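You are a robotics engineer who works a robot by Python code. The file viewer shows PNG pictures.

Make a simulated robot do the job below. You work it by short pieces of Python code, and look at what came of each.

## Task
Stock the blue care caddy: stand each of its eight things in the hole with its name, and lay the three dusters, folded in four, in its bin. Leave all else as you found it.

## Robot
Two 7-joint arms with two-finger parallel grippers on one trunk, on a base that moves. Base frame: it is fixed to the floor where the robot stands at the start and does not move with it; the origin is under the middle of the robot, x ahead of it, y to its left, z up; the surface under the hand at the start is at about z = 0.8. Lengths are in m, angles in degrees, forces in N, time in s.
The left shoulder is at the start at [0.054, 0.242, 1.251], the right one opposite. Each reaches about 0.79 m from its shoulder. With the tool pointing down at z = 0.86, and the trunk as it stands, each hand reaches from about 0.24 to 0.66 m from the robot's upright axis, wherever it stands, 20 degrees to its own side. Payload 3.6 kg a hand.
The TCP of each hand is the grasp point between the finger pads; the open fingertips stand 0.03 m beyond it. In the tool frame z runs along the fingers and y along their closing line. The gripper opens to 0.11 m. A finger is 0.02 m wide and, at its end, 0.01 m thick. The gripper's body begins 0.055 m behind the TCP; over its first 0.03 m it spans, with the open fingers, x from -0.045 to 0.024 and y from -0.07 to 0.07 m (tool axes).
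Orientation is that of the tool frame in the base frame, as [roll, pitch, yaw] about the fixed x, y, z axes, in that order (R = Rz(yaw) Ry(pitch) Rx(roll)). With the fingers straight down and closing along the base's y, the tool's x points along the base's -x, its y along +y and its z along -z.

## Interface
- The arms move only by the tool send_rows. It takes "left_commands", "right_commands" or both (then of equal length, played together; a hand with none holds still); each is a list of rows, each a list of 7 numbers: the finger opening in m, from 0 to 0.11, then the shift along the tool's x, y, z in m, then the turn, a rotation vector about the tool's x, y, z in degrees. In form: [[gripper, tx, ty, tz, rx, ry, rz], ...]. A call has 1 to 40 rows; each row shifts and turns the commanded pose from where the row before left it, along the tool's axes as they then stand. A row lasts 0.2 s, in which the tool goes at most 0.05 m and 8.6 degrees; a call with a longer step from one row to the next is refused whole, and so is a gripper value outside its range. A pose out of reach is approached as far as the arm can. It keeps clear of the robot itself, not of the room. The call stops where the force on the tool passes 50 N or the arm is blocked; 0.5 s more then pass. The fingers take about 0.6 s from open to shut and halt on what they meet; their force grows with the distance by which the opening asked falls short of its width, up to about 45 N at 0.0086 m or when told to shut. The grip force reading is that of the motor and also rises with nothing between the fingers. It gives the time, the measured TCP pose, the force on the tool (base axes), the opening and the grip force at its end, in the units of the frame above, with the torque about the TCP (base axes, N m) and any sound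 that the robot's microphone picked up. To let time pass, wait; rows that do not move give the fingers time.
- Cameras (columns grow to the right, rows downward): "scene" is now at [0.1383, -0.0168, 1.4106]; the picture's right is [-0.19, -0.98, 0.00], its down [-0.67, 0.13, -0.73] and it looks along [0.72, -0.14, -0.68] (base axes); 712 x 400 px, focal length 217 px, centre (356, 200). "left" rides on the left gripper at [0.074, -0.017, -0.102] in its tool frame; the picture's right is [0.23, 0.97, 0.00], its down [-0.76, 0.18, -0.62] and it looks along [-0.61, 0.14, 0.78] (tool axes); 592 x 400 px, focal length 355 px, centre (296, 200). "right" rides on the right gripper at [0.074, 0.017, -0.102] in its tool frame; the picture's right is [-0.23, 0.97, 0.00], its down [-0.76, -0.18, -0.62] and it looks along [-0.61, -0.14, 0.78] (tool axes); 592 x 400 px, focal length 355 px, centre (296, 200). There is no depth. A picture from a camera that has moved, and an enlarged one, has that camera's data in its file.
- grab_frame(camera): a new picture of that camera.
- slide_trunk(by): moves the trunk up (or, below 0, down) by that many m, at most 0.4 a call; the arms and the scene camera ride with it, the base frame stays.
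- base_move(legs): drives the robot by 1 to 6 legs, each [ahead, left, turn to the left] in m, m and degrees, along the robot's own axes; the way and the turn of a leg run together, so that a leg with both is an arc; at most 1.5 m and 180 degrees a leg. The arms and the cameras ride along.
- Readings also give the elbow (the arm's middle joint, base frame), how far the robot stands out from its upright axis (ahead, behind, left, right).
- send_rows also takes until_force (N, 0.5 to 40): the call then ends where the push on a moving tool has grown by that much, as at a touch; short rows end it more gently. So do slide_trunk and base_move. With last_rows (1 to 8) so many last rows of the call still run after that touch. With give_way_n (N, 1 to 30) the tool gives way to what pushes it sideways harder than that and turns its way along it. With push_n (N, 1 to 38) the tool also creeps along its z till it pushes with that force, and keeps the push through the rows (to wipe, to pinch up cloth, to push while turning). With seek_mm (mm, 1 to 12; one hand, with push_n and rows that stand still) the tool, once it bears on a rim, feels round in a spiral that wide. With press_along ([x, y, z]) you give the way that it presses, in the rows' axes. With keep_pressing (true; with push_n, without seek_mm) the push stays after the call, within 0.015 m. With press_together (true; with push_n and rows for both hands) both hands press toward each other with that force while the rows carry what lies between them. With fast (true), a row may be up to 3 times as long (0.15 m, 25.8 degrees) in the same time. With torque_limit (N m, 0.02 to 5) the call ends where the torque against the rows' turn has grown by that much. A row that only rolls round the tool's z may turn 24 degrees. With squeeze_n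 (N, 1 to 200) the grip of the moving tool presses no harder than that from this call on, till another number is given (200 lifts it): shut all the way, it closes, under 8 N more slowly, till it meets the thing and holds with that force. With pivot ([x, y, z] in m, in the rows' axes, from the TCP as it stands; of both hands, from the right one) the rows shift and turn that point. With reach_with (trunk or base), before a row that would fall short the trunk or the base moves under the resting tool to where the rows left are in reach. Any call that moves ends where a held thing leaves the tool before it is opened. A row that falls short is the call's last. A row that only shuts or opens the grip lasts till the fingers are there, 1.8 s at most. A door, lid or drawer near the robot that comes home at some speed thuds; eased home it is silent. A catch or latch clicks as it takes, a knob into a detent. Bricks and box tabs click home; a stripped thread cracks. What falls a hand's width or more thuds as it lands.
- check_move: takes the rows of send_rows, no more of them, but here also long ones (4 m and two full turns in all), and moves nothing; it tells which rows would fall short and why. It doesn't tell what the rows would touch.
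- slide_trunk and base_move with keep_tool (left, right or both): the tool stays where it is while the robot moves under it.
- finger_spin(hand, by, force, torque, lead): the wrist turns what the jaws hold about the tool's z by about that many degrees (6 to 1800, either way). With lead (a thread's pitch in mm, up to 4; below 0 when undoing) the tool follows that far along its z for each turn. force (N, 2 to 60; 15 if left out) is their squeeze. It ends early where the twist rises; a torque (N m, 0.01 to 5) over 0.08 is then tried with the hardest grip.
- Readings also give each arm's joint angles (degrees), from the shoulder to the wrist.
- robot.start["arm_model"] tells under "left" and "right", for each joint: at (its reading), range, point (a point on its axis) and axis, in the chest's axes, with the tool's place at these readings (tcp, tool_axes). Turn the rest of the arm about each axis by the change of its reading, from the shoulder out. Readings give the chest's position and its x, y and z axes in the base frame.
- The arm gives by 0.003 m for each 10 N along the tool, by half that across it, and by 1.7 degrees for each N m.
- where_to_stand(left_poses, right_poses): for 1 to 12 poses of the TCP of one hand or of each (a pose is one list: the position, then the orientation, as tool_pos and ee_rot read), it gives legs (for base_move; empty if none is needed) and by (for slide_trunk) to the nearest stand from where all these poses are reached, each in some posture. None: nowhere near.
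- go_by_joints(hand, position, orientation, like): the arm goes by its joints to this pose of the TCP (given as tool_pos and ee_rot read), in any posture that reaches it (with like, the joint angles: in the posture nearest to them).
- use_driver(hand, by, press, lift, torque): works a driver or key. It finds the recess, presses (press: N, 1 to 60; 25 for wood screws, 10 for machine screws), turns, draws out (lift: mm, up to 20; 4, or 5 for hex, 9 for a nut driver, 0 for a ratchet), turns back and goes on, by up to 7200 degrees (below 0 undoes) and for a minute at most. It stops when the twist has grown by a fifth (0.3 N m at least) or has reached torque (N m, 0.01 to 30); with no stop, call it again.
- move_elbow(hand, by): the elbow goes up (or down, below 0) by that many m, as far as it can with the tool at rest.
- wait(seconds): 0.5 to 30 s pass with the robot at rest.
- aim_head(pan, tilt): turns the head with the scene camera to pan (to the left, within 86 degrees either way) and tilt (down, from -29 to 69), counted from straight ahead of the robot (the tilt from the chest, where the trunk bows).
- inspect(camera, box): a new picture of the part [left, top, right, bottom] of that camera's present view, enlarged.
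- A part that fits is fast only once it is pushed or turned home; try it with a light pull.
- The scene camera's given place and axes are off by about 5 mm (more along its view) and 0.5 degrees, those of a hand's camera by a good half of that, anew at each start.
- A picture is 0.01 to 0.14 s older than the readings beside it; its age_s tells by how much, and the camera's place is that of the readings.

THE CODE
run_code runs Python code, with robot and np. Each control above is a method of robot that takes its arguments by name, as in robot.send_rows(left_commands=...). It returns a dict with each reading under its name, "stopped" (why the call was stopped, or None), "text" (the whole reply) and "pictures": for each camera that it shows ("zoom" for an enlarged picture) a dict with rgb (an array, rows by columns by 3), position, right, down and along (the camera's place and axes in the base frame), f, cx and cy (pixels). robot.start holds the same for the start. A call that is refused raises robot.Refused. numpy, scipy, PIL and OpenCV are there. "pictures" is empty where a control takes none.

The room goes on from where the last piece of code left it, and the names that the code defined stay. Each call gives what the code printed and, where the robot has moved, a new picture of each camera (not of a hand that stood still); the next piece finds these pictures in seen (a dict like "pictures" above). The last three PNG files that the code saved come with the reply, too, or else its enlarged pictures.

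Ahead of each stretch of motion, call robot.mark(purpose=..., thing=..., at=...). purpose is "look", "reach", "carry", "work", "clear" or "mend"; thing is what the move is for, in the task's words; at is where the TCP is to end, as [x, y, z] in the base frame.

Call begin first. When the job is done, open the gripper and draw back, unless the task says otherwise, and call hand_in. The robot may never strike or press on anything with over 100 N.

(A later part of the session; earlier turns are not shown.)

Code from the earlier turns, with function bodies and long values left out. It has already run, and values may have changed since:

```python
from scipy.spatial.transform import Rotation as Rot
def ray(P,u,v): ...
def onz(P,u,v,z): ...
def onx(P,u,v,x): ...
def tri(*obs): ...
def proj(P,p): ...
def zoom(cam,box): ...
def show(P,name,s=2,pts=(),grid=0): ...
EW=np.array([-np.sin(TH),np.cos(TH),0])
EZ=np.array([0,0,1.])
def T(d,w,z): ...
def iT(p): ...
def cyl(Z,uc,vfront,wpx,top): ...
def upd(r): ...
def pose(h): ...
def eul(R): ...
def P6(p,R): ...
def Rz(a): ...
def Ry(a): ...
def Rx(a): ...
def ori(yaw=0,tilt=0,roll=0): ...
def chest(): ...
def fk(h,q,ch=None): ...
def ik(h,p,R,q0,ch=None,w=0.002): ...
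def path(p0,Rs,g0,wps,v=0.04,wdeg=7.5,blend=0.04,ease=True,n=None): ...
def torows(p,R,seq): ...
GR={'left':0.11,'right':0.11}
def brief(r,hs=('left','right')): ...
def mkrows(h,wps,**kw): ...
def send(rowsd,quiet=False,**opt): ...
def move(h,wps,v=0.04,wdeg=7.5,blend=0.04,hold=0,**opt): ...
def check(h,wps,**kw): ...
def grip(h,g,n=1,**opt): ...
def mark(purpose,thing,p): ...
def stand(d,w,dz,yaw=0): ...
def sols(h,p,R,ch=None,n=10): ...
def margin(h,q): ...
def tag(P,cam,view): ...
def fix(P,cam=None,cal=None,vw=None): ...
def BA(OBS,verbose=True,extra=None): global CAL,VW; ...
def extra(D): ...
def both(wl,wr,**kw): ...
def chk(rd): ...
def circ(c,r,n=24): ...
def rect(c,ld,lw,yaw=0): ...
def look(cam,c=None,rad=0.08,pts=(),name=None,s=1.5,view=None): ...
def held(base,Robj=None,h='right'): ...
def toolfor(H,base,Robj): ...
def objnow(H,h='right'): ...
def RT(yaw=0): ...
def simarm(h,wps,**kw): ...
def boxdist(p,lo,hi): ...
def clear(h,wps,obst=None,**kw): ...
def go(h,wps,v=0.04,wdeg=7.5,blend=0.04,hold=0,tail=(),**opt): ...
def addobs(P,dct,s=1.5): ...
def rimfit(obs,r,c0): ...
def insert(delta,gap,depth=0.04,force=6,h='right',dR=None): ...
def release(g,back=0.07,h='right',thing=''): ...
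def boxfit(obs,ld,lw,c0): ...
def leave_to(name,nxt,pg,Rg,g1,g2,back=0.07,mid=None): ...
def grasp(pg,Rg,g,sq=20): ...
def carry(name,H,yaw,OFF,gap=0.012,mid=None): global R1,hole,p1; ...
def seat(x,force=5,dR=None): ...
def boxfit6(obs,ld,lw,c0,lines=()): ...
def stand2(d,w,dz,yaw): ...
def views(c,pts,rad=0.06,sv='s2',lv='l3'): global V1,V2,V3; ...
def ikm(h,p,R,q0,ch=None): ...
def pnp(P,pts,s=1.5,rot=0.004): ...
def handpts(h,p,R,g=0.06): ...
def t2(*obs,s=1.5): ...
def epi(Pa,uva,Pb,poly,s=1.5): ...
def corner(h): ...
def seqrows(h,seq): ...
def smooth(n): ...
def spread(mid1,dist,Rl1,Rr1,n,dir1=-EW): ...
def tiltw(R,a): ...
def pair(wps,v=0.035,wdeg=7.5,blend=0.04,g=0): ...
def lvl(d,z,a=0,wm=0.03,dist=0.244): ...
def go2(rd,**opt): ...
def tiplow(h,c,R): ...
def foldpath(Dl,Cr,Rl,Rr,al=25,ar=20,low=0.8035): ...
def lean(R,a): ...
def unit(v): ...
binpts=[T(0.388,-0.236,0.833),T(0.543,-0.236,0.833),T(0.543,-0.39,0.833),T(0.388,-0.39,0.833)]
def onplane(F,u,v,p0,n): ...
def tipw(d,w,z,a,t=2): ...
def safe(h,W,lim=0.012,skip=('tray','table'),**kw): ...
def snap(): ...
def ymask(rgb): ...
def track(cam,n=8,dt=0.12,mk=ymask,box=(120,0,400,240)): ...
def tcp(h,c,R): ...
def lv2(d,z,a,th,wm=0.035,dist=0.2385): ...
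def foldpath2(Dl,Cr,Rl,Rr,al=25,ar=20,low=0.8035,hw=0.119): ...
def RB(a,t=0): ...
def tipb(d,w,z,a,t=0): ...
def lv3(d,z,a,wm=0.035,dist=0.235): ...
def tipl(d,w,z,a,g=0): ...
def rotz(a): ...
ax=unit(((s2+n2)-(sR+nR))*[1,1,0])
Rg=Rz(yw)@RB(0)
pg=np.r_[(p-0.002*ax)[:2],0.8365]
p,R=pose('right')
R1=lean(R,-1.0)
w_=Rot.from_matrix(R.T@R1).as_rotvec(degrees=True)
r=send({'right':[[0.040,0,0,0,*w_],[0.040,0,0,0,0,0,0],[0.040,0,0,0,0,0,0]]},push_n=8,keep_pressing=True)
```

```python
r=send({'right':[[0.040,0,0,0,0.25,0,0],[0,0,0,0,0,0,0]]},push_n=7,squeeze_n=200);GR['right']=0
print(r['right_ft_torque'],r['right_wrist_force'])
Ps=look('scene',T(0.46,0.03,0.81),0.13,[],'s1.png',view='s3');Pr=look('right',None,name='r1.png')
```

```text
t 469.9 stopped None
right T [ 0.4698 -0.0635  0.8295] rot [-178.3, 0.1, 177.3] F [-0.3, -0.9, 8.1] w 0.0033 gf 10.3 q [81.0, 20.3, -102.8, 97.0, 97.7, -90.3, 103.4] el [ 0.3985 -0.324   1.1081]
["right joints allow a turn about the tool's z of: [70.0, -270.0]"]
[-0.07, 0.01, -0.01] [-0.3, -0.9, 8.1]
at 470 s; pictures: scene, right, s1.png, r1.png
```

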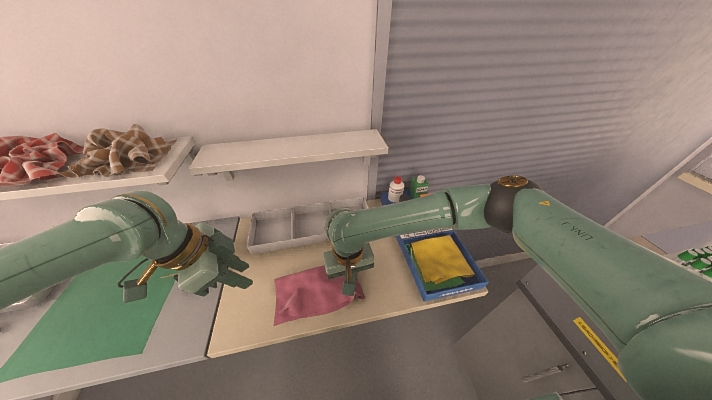

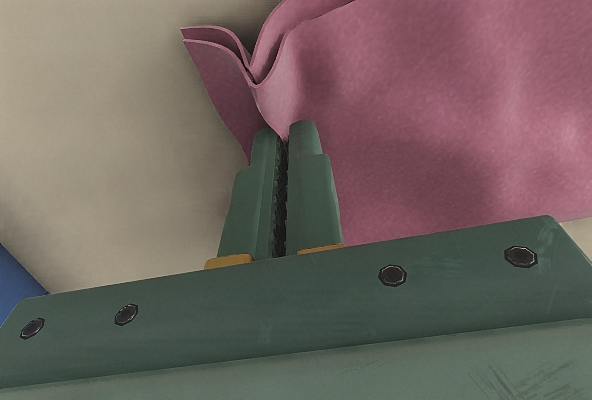

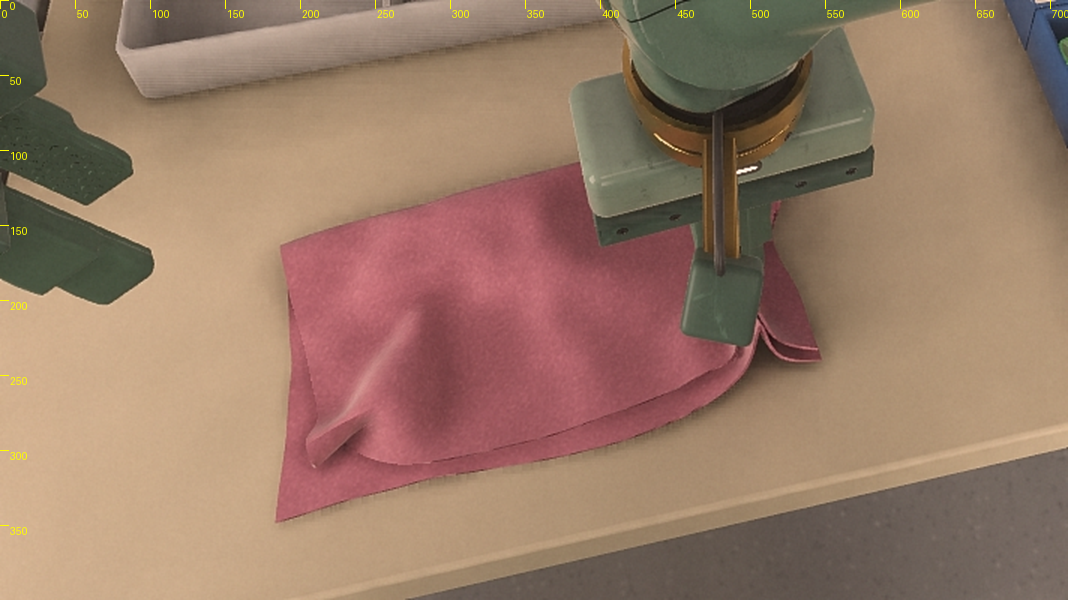

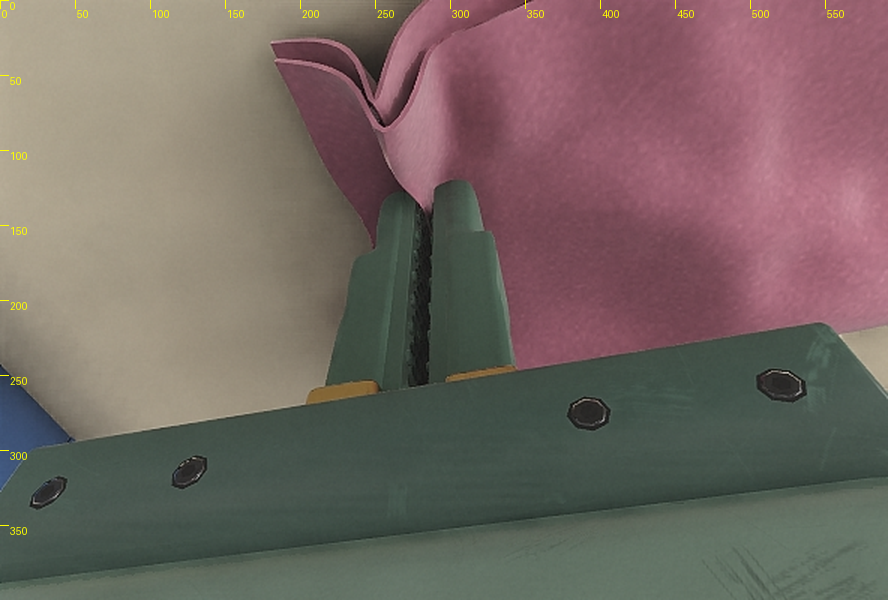

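```python
p,R=pose('right');pl,Rl=pose('left')
wr=[(p+0.02*EZ,R,0),(T(0.470,-0.050,0.92),Rz(2)@RB(0),0),(T(0.472,-0.07,1.03),RB(0),0),(T(0.476,-0.12,1.085),RB(0),0),(T(0.478,-0.19,1.09),RB(0),0)]
wl=[(T(0.455,0.16,0.99),ori(-70,20),0.035),(T(0.48,0.09,1.05),ori(-62,22),0.04)]
safe('right',wr,skip=('table','tray'));safe('left',wl)
rr=[[0,0,0,0,0,0,0]]+mkrows('right',wr,v=0.026);rl=mkrows('left',wl,v=0.022)
rl=[[0.03,0,0,0,0,0,0]]*(len(rr)-len(rl))+rl
rd={'left':rl,'right':rr};chk(rd);print(len(rr))
mark('carry','pink duster',wr[-1][0])
r=go2(rd,squeeze_n=200)
Ps=look('scene',T(0.465,-0.21,0.95),0.16,[],'s1.png',view='s3');Pr=look('right',None,name='r1.png');Pl=look('left',T(0.47,-0.2,0.94),0.15,name='l1.png')
```

```text
right {'shelf': 0.141, 'tshelf': 0.298, 'wall': 0.237, 'tray': 0.117, 'items': 0.168, 'front': 0.132, 'table': 0.022, 'brush': 0.181, 'caddy': 0.124} q [ 115.   45.  -97.  113.  139. -110.  103.]
left {'shelf': 0.125, 'tshelf': 0.132, 'wall': 0.222, 'tray': 0.173, 'items': 0.36, 'front': 0.344, 'table': 0.149, 'brush': 0.405, 'caddy': 0.342} q [ 93.  42. -79. 121. 112. -92.  45.]
every row is in reach
16
t 473.7 stopped None
left T [0.4799 0.09   1.0496] rot [-179.9, 21.7, 111.0] F [0.1, 0.3, -0.3] w 0.0409 gf 0.0 q [87.9, 40.7, -73.1, 121.1, 112.6, -98.5, 47.3] el [0.3662 0.4227 1.1641]
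right T [ 0.4786 -0.1914  1.0862] rot [179.8, -0.4, 173.3] F [0.1, 0.0, -0.4] w 0.0033 gf 10.5 q [113.8, 45.7, -95.2, 113.2, 139.6, -111.6, 102.9] el [ 0.3398 -0.4459  1.2631]
["left joints allow a turn about the tool's z of: [250.0, -130.0]", "right joints allow a turn about the tool's z of: [100.0, -310.0]"]
at 475 s; pictures: scene, right, left, s1.png, r1.png, l1.png
```

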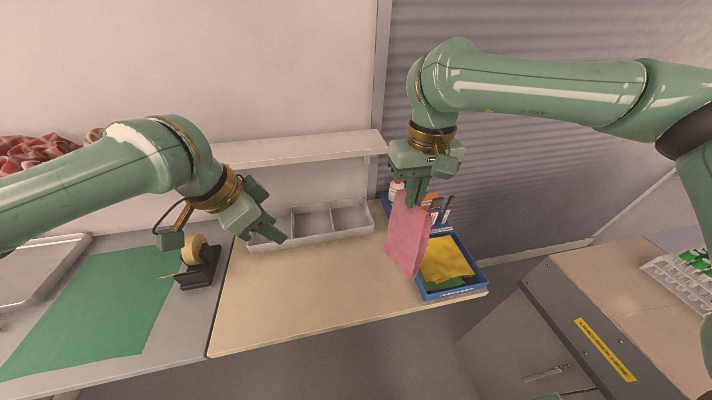

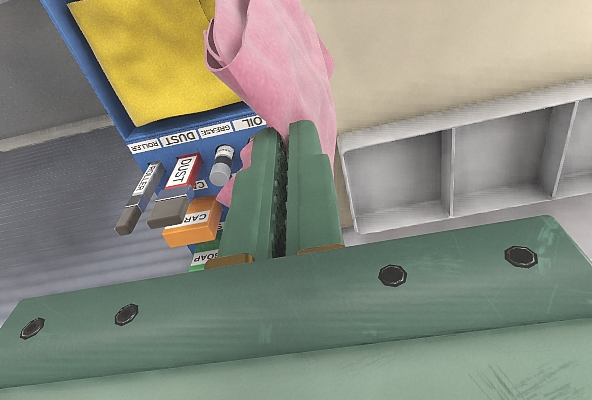

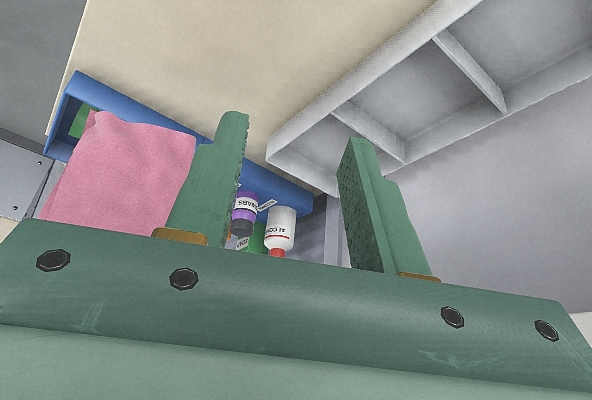

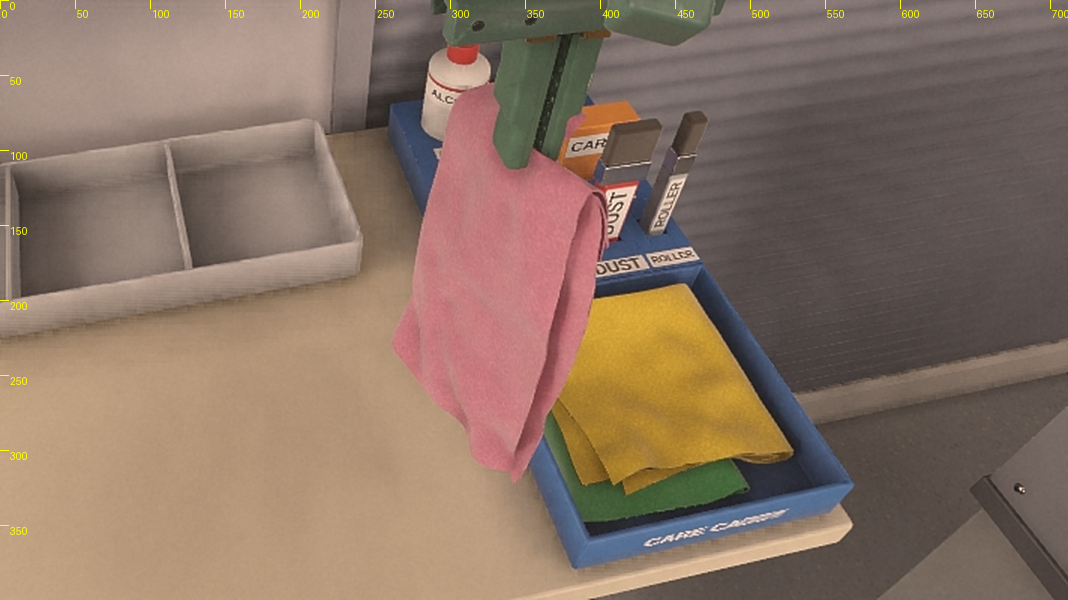

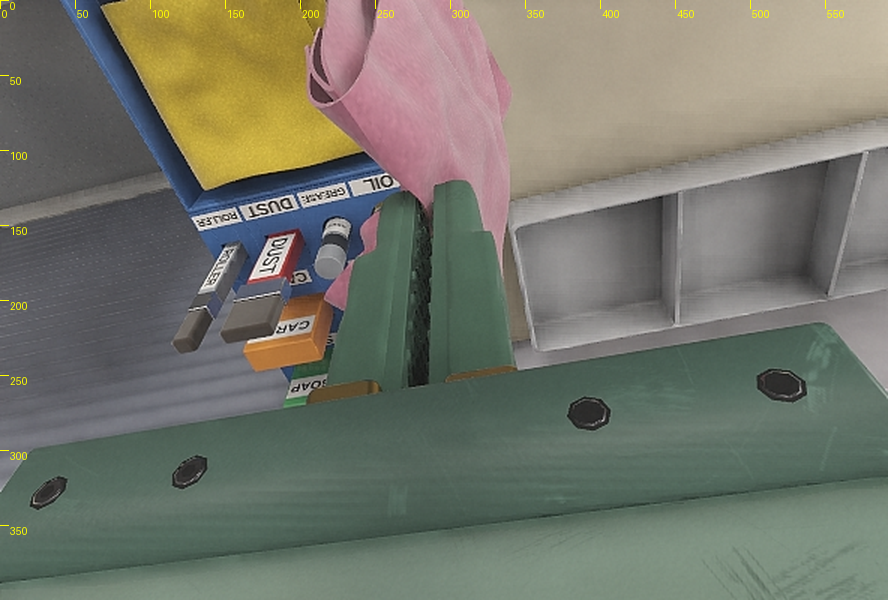

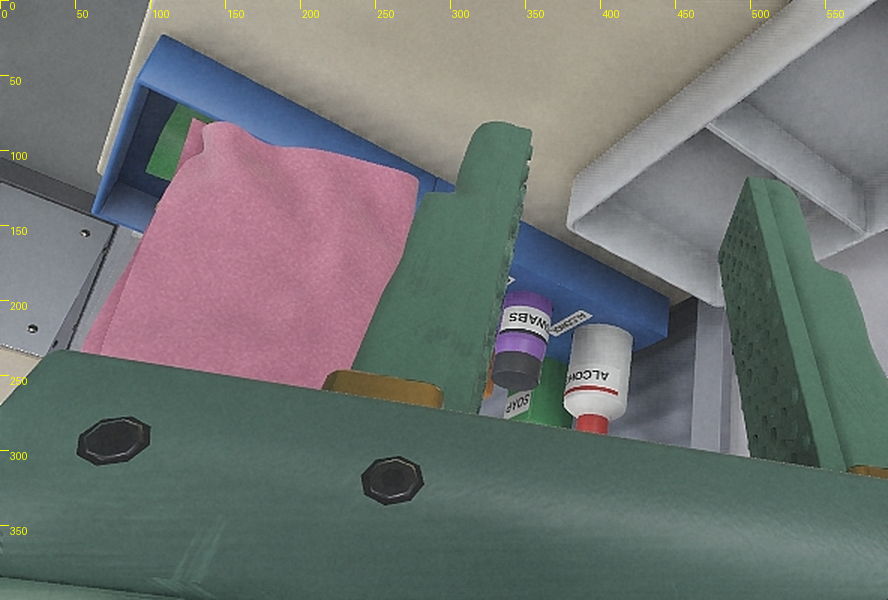

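```python
n_=t2((Ps,515,482),(Pl,191,118));f_=t2((Ps,393,345),(Pl,417,178));m_=t2((Ps,465,425),(Pl,275,147))
Ps2=look('scene',T(0.45,-0.19,0.87),0.06,[],'s2.png',view='s3');Pl2=look('left',T(0.45,-0.19,0.86),0.06,name='l2.png')
Fs=fix(Ps);Fr=fix(Pr)
print('yellow far right');t2((Ps,686,284),(Pr,203,190))
for n,(u,v,z) in dict(yNR=(792,455,0.825),yN1=(612,484,0.822),yN2=(625,494,0.812),yN3=(582,485,0.815)).items():
    print(n,iT(onz(Fs,u/1.5,v/1.5,z)).round(3))
```

```text
[ 0.4071 -0.1919  0.8654] [0.0, 0.0]
[ 0.5097 -0.1522  0.8626] [0.0018, 0.0018]
[ 0.4443 -0.1756  0.8695] [0.001, 0.001]
yellow far right
[ 0.5379 -0.3816  0.8282] [0.0023, 0.0023]
yNR [ 0.408 -0.379  0.825]
yN1 [ 0.413 -0.264  0.822]
yN2 [ 0.41  -0.273  0.812]
yN3 [ 0.419 -0.249  0.815]
at 475 s; pictures: s2.png, l2.png
```

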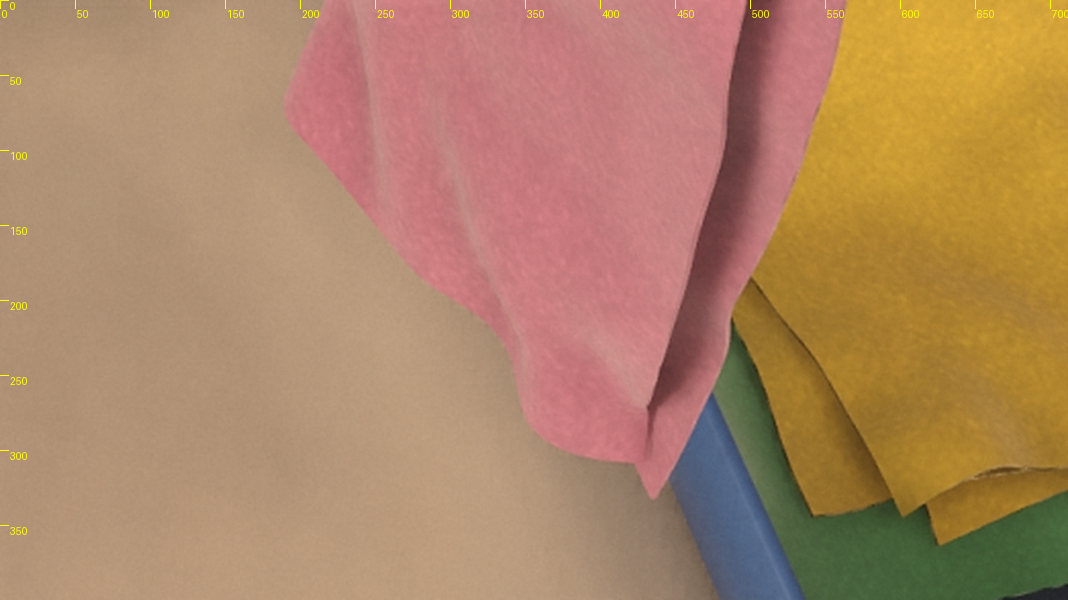

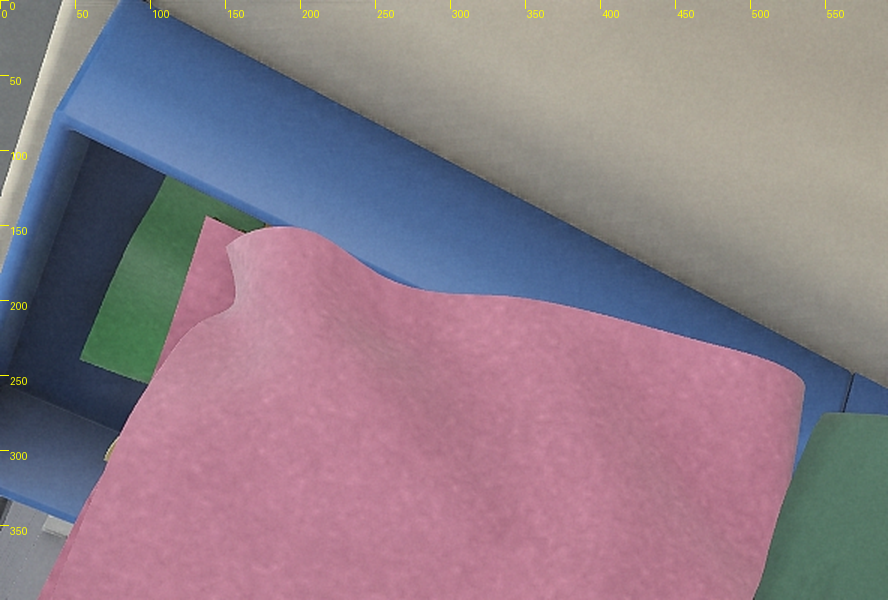

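```python
def tb(d,w,z,a,yaw=0):
    R=Rz(yaw)@RB(a);return (T(d,w,z)-0.03*R[:,2],R,0)
W=[tb(0.484,-0.205,1.012,1,-7),tb(0.484,-0.28,0.983,5,-7),tb(0.480,-0.345,0.94,10,-4),tb(0.476,-0.372,0.918,12,-2)]
safe('right',W,v=0.018,wdeg=4,blend=0.02)
mark('carry','pink duster',W[-1][0])
r=go('right',W,v=0.018,wdeg=4,blend=0.02)
Ps=look('scene',T(0.465,-0.30,0.85),0.13,binpts,'s1.png',view='s3');Pr=look('right',None,pts=binpts,name='r1.png');Pl=look('left',T(0.465,-0.29,0.83),0.11,name='l1.png')
```

```text
right {'shelf': 0.126, 'tshelf': 0.428, 'wall': 0.229, 'tray': 0.202, 'items': 0.14, 'front': 0.094, 'table': 0.115, 'brush': 0.088, 'caddy': 0.078} q [ 95.  75. -99. 106. 122. -87.  55.]
t 478.6 stopped None
right T [ 0.4757 -0.3785  0.9476] rot [168.1, 0.1, 170.9] F [0.0, 0.2, -0.2] w 0.0033 gf 10.4 q [88.5, 75.6, -91.1, 106.0, 121.4, -88.8, 56.6] el [ 0.214  -0.5369  1.1818]
["right joints allow a turn about the tool's z of: [120.0, -230.0]"]
at 479 s; pictures: scene, right, s1.png, r1.png, l1.png
```

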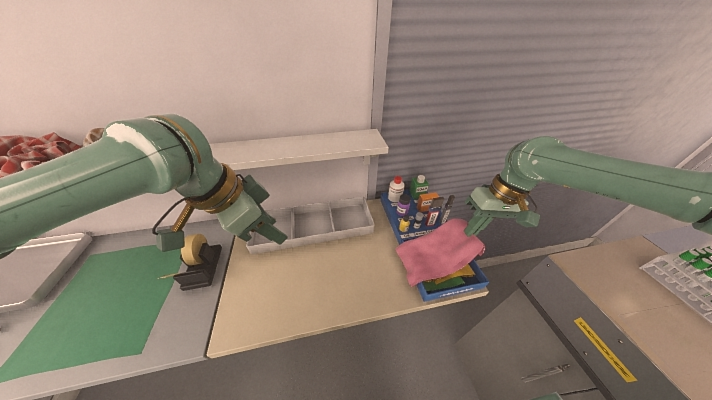

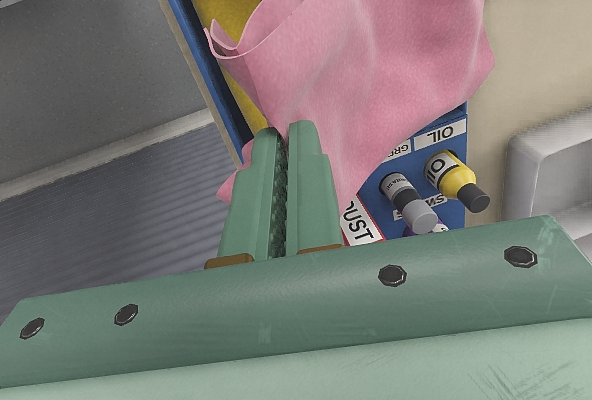

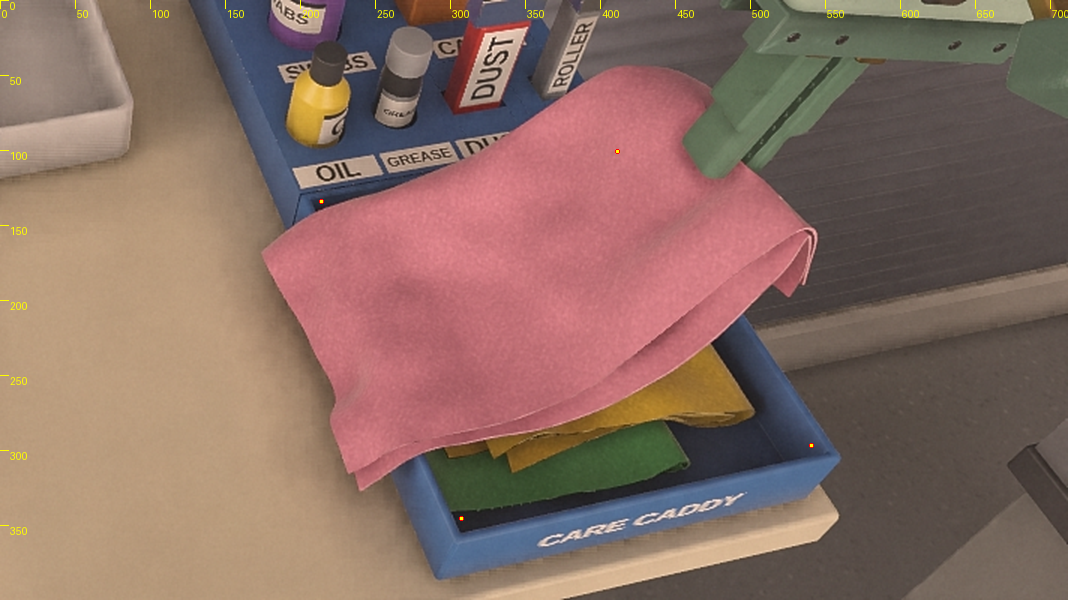

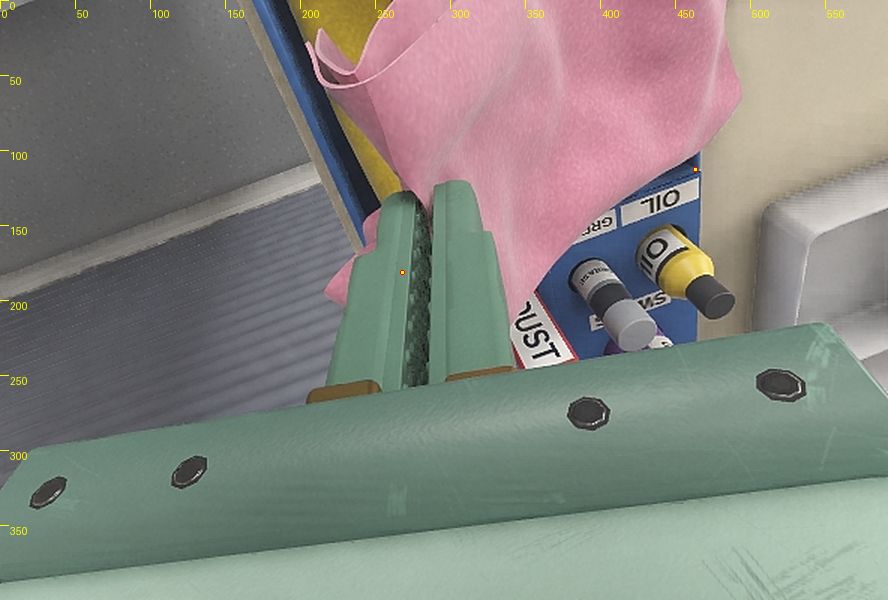

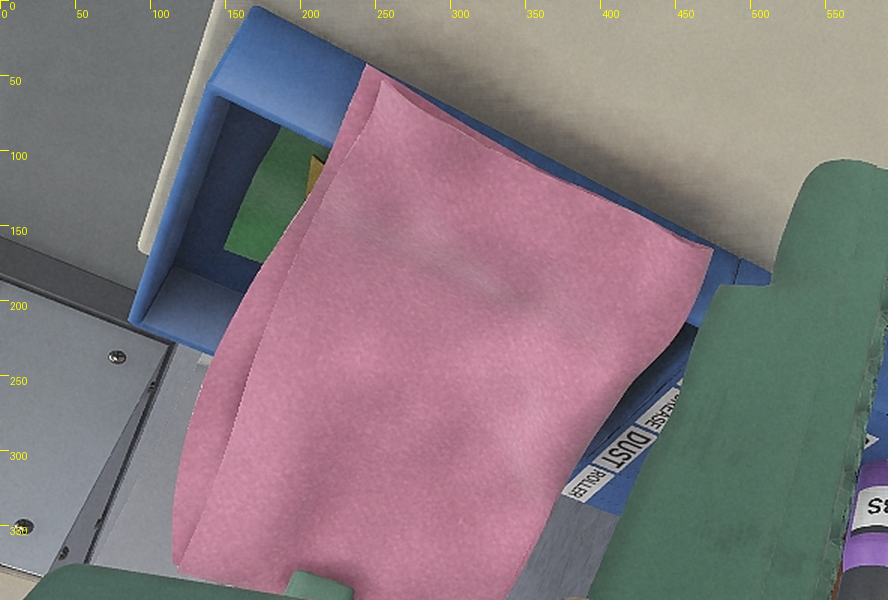

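```python
n_=t2((Ps,360,490),(Pl,367,65));f_=t2((Ps,263,254),(Pl,712,250));n2_=t2((Ps,350,472),(Pl,383,80))
t2((Ps,815,230),(Pr,335,88))
```

```text
[ 0.4118 -0.2059  0.8167] [0.0013, 0.0013]
[ 0.5282 -0.2038  0.8189] [0.0005, 0.0005]
[ 0.4175 -0.2029  0.8216] [0.0016, 0.0016]
[ 0.4317 -0.3822  0.9225] [0.0016, 0.0016]
at 479 s; pictures: none, as the robot has not moved
```

```python
W=[tb(0.474,-0.419,0.932,14,-1)]
safe('right',W,v=0.013,wdeg=4)
mark('carry','pink duster',W[-1][0])
r=go('right',W,v=0.013,wdeg=4)
Ps=look('scene',T(0.465,-0.31,0.85),0.13,binpts,'s1.png',view='s3');Pr=look('right',None,pts=binpts,name='r1.png');Pl=look('left',T(0.465,-0.29,0.83),0.11,name='l1.png')
```

```text
right {'shelf': 0.204, 'tshelf': 0.633, 'wall': 0.263, 'tray': 0.24, 'items': 0.142, 'front': 0.095, 'table': 0.117, 'brush': 0.092, 'caddy': 0.08} q [ 94.  79. -95.  99. 128. -91.  46.]
t 480.3 stopped None
right T [ 0.4744 -0.4257  0.9612] rot [165.7, -0.1, 171.7] F [0.1, 0.3, -0.3] w 0.0033 gf 10.5 q [88.6, 79.3, -89.1, 99.4, 128.2, -92.5, 46.6] el [ 0.1957 -0.5433  1.186 ]
["right joints allow a turn about the tool's z of: [130.0, -220.0]"]
at 482 s; pictures: scene, right, s1.png, r1.png, l1.png
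```

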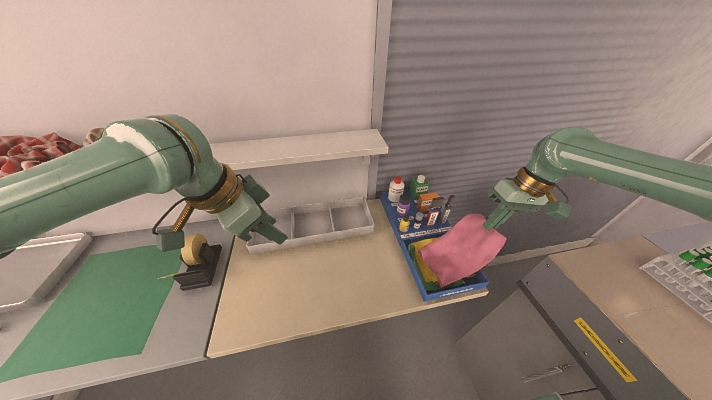

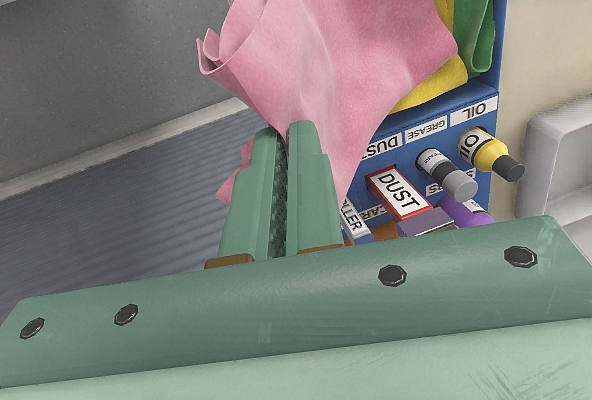

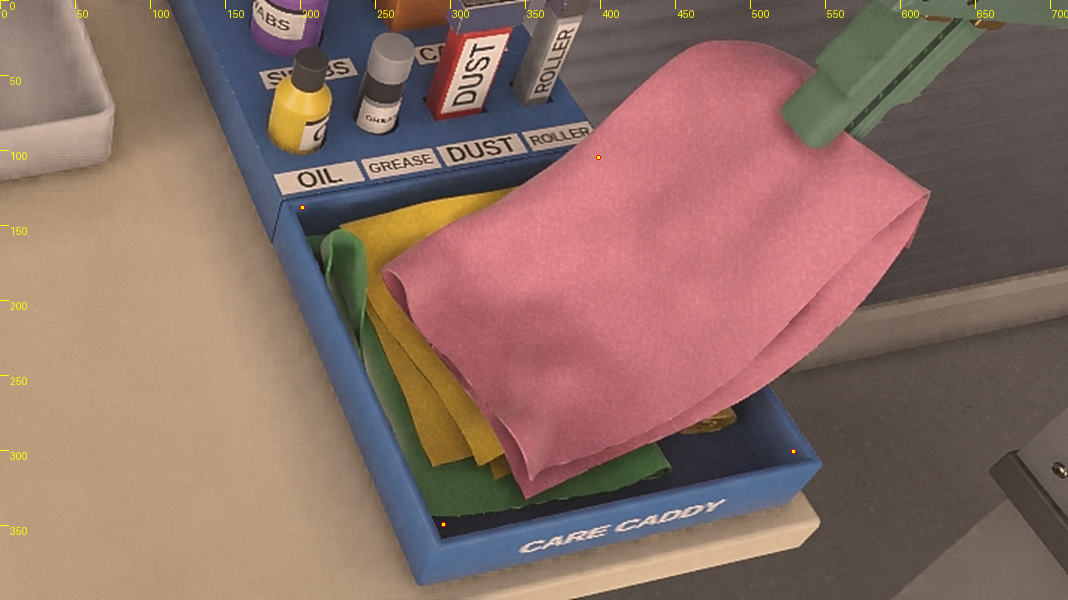

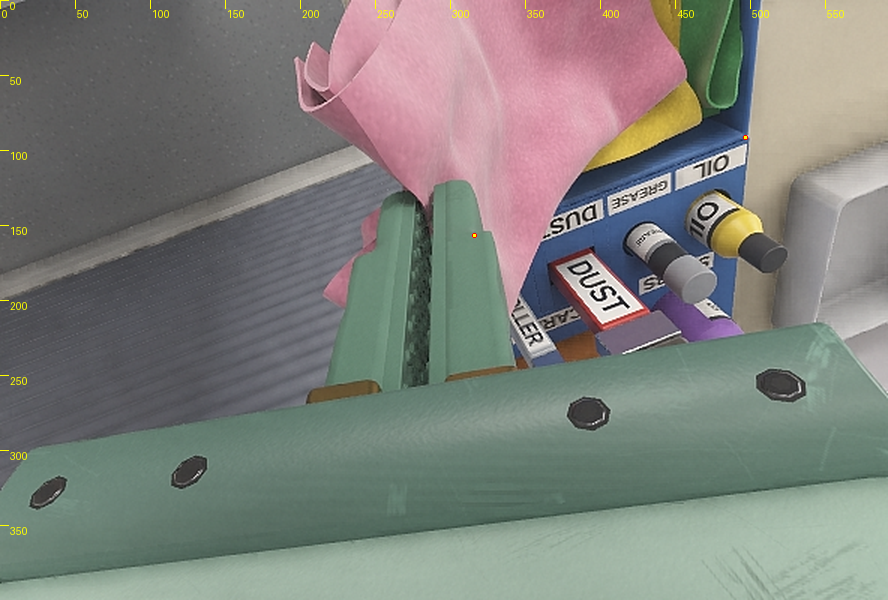

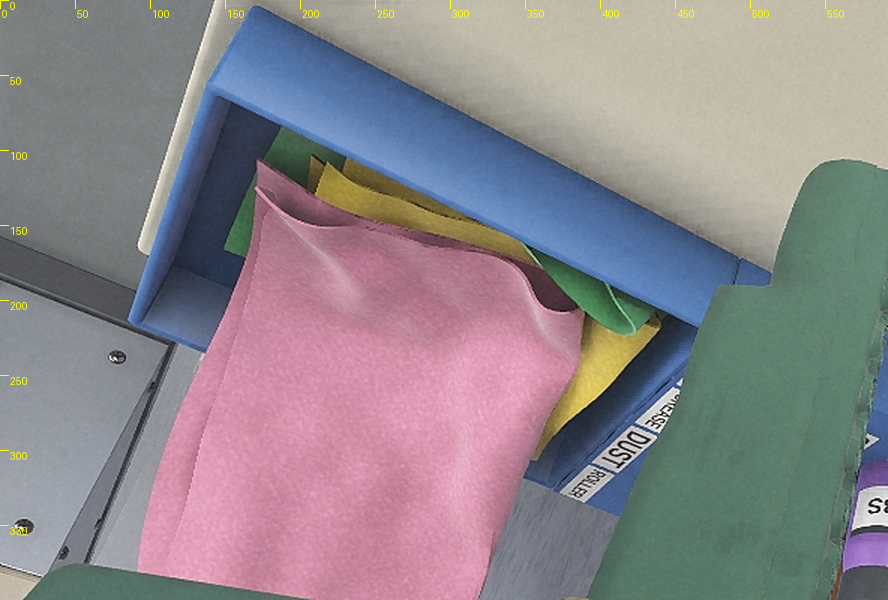

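```python
n_=t2((Ps,527,499),(Pl,387,159));f_=t2((Ps,385,270),(Pl,875,313));n2_=t2((Ps,530,481),(Pl,383,187))
Fs=fix(Ps)
for z in(0.82,0.83,0.84):
    print(z,iT(onz(Fs,527/1.5,499/1.5,z)).round(3),iT(onz(Fs,385/1.5,270/1.5,z)).round(3))
```

```text
[ 0.4239 -0.3105  0.7646] [0.0073, 0.0073]
[ 0.6294 -0.3383  0.6823] [0.0331, 0.0331]
[ 0.4265 -0.3091  0.778 ] [0.0075, 0.0075]
0.82 [ 0.396 -0.28   0.82 ] [ 0.51  -0.267  0.82 ]
0.83 [ 0.392 -0.275  0.83 ] [ 0.504 -0.262  0.83 ]
0.84 [ 0.388 -0.27   0.84 ] [ 0.498 -0.257  0.84 ]
at 482 s; pictures: none, as the robot has not moved
```

```python
n_=t2((Ps,527,499),(Pl,258,159));f_=t2((Ps,385,270),(Pl,583,313));n2_=t2((Ps,530,481),(Pl,256,187))
g_=t2((Ps,345,231),(Pl,630,334))
```

```text
[ 0.3957 -0.2806  0.816 ] [0.0016, 0.0016]
[ 0.5066 -0.2637  0.8262] [0.0, 0.0]
[ 0.3987 -0.2804  0.8266] [0.0013, 0.0013]
[ 0.5223 -0.2484  0.8369] [0.0014, 0.0014]
at 482 s; pictures: none, as the robot has not moved
```

```python
C=np.array([0.452,-0.272]);ua=np.array([np.sin(np.radians(8)),-np.cos(np.radians(8))])
def sp_(s,h,a,y): 
    q=C+s*ua;return tb(q[0],q[1],0.825+h,a,y)
W=[sp_(0.115,0.106,2,4),sp_(0.075,0.084,-12,7),sp_(0.052,0.052,-24,8),sp_(0.044,0.030,-30,8)]
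safe('right',W,v=0.014,wdeg=6,blend=0.015,skip=('table',))
mark('work','pink duster',W[-1][0])
r=go('right',W,v=0.014,wdeg=6,blend=0.015)
Ps=look('scene',T(0.465,-0.31,0.85),0.12,binpts,'s1.png',view='s3');Pr=look('right',None,pts=binpts,name='r1.png');Pl=look('left',T(0.465,-0.31,0.84),0.10,name='l1.png')
```

```text
right {'shelf': 0.167, 'tshelf': 0.469, 'wall': 0.264, 'tray': 0.147, 'items': 0.137, 'front': 0.087, 'table': 0.045, 'brush': 0.077, 'caddy': 0.008} q [  93.   46. -115.  116.  100. -116.  106.]
Traceback (most recent call last):
  File "code263", line 5, in <module>
    safe('right',W,v=0.014,wdeg=6,blend=0.015,skip=('table',))
    ~~~~^^^^^^^^^^^^^^^^^^^^^^^^^^^^^^^^^^^^^^^^^^^^^^^^^^^^^^
  File "code137", line 9, in safe
    if bad: raise Exception(bad)
            ^^^^^^^^^^^^^^^^^^^^
Exception: {'caddy': 0.008}
at 482 s; pictures: none, as the robot has not moved
```

```python
for p_,R_,_ in W[-1:]:
    print(min((p_+R_@np.array([x,y,z]))[2] for x in(-0.01,0.01) for y in(-0.012,0.012) for z in(0.03,)),min((p_+R_@np.array([x,y,-0.055]))[2] for x in(-0.045,0.024) for y in(-0.07,0.07)))
mark('work','pink duster',W[-1][0])
r=go('right',W,v=0.014,wdeg=6,blend=0.015)
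Ps=look('scene',T(0.465,-0.31,0.85),0.12,binpts,'s1.png',view='s3');Pr=look('right',None,pts=binpts,name='r1.png');Pl=look('left',T(0.465,-0.31,0.84),0.10,name='l1.png')
```

```text
0.849 0.8936121593216773
t 484.7 stopped None
right T [ 0.4559 -0.3016  0.8803] rot [-150.1, 0.3, -178.5] F [0.2, 0.0, -0.1] w 0.0033 gf 10.0 q [87.6, 48.0, -108.2, 116.6, 100.0, -120.8, 106.9] el [ 0.334  -0.4556  1.1501]
["right joints allow a turn about the tool's z of: [60.0, -280.0]"]
at 485 s; pictures: scene, right, s1.png, r1.png, l1.png
```

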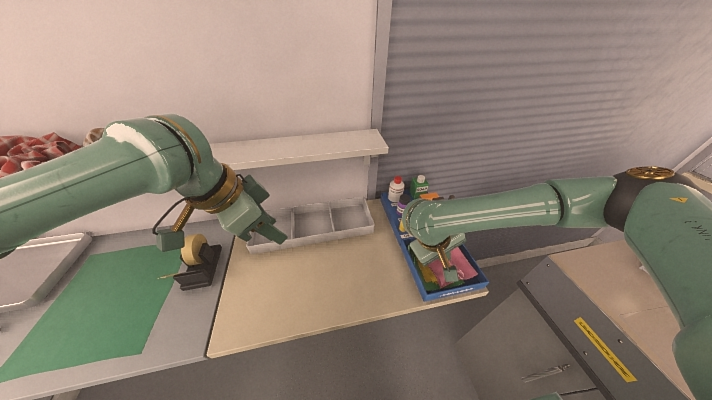

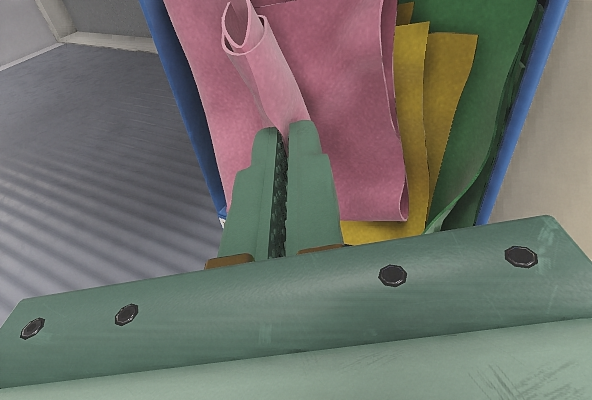

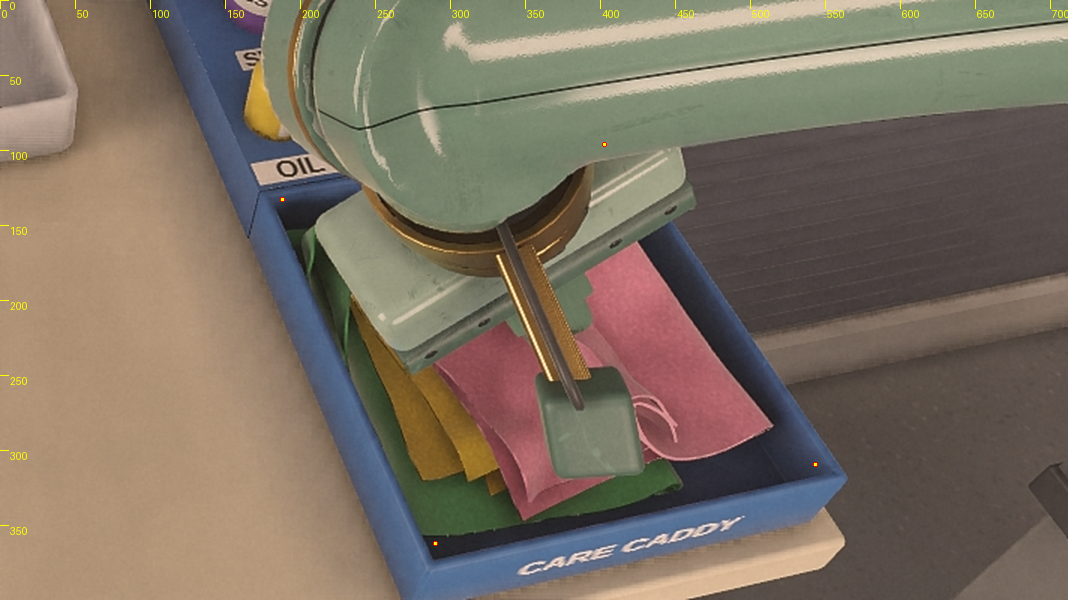

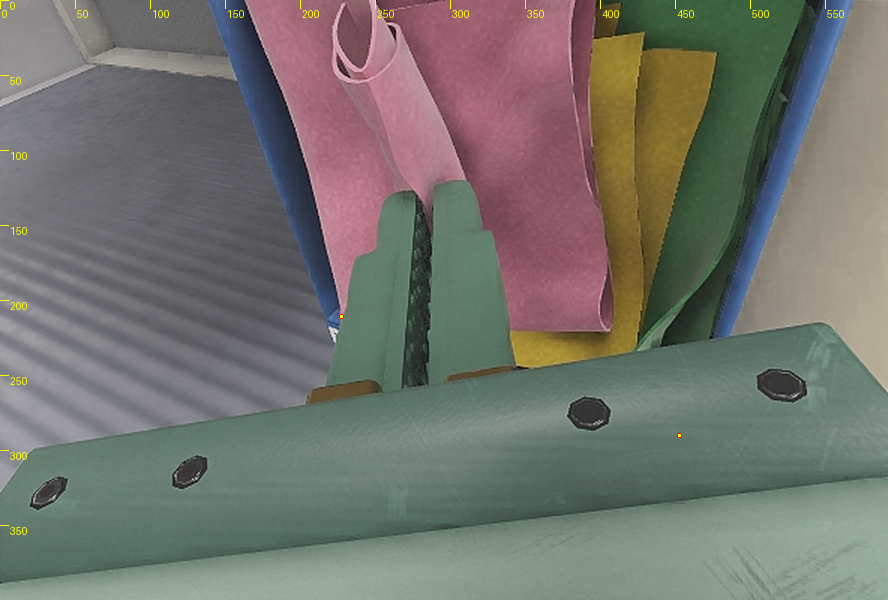

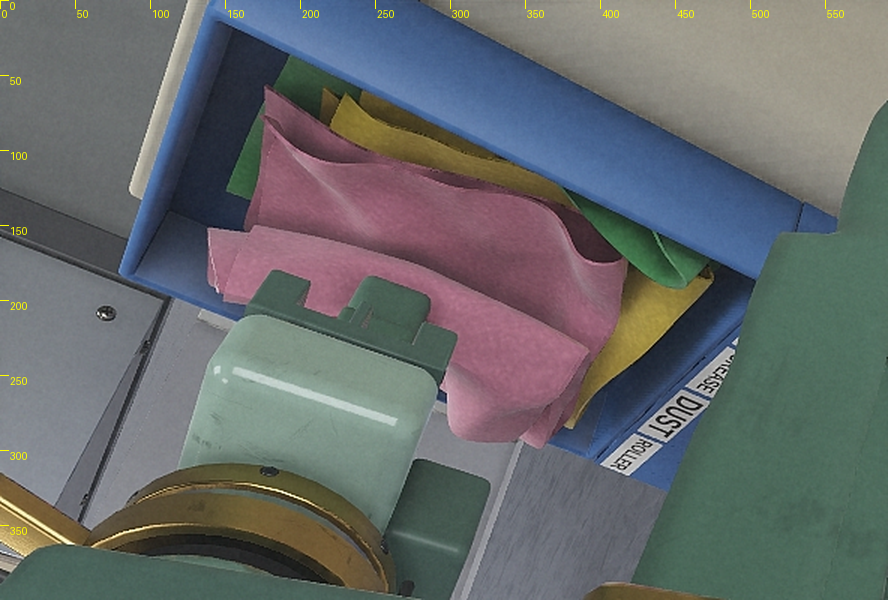

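```python
Fs=fix(Ps);Fr=fix(Pr)
print('fold near',[iT(onz(Fs,773/1.5,426/1.5,z)).round(3) for z in(0.83,0.84)],'tail',iT(onz(Fs,525/1.5,519/1.5,0.816)).round(3))
print('tail spine',iT(onz(Fr,610/1.5,330/1.5,0.826)).round(3))
Pr2=look('right',T(0.42,-0.33,0.85),0.04,name='r2.png');Ps2=look('scene',T(0.41,-0.33,0.85),0.05,[],'s2.png',view='s3')
```

```text
fold near [array([ 0.406, -0.386,  0.83 ]), array([ 0.402, -0.379,  0.84 ])] tail [ 0.396 -0.28   0.816]
tail spine [ 0.507 -0.267  0.826]
at 485 s; pictures: r2.png, s2.png
```

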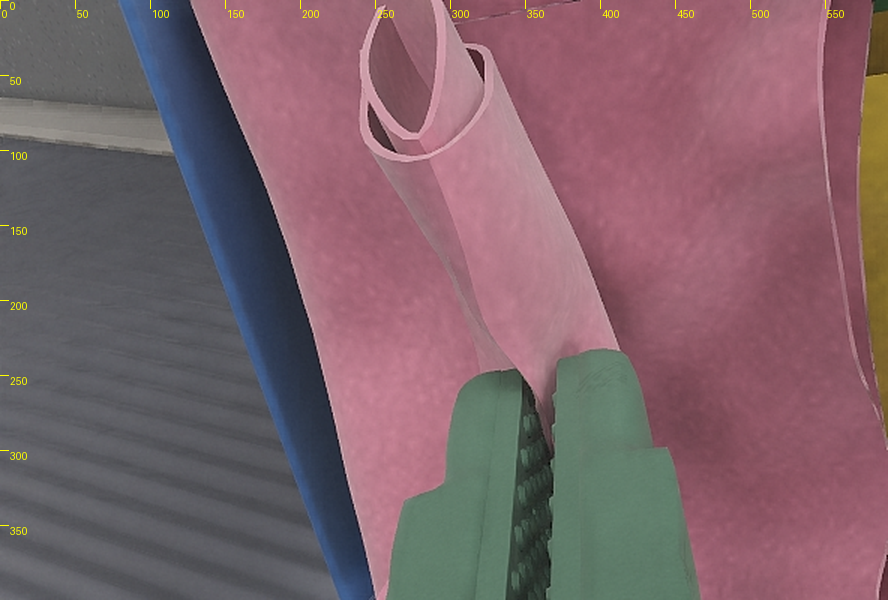

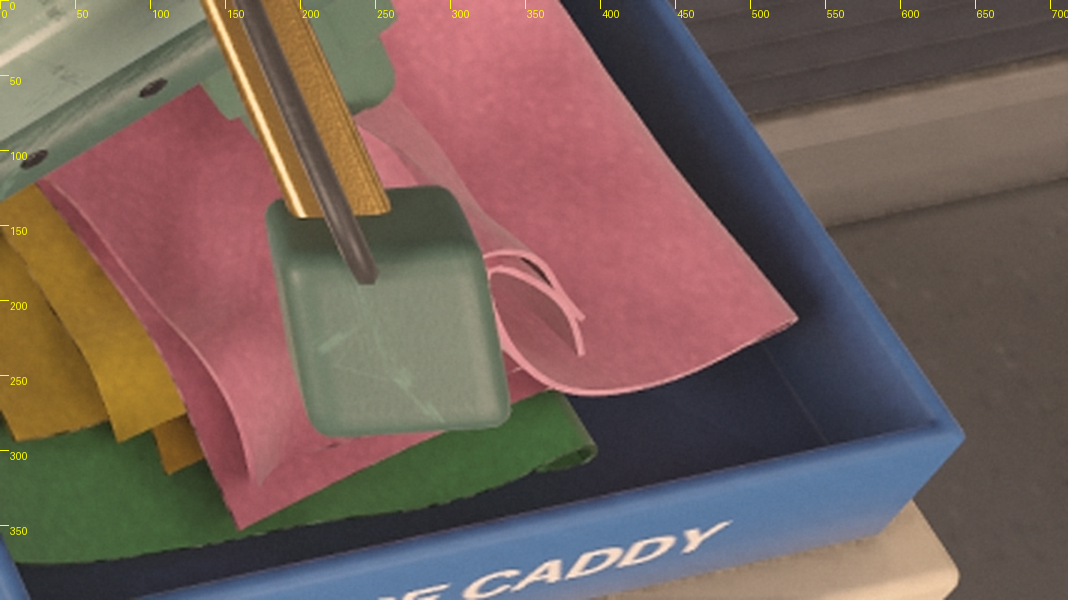

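```python
p,R=pose('right')
seq=[(p+0.002*EZ,R,0.016),(p+0.008*EZ+0.002*EW,R,0.032),(p+0.022*EZ+0.008*EW,lean(R,4),0.04),(p+0.045*EZ+0.02*EW,lean(R,10),0.04),(p+0.07*EZ+0.035*EW,lean(R,16),0.04)]
mark('clear','pink duster',seq[-1][0])
r=send({'right':torows(p,R,seq)});GR['right']=0.04
Ps=look('scene',T(0.465,-0.31,0.85),0.12,binpts,'s1.png',view='s3');Pr=look('right',None,pts=binpts,name='r1.png');Pl=look('left',T(0.465,-0.31,0.84),0.10,name='l1.png')
```

```text
t 486.2 stopped None
right T [ 0.4555 -0.266   0.9509] rot [-165.9, 2.3, -179.0] F [0.1, -0.2, -0.5] w 0.0403 gf 0.1 q [94.1, 54.0, -98.6, 123.2, 110.7, -113.8, 100.0] el [ 0.3155 -0.4783  1.1821]
["right joints allow a turn about the tool's z of: [70.0, -290.0]"]
at 486 s; pictures: scene, right, s1.png, r1.png, l1.png
```

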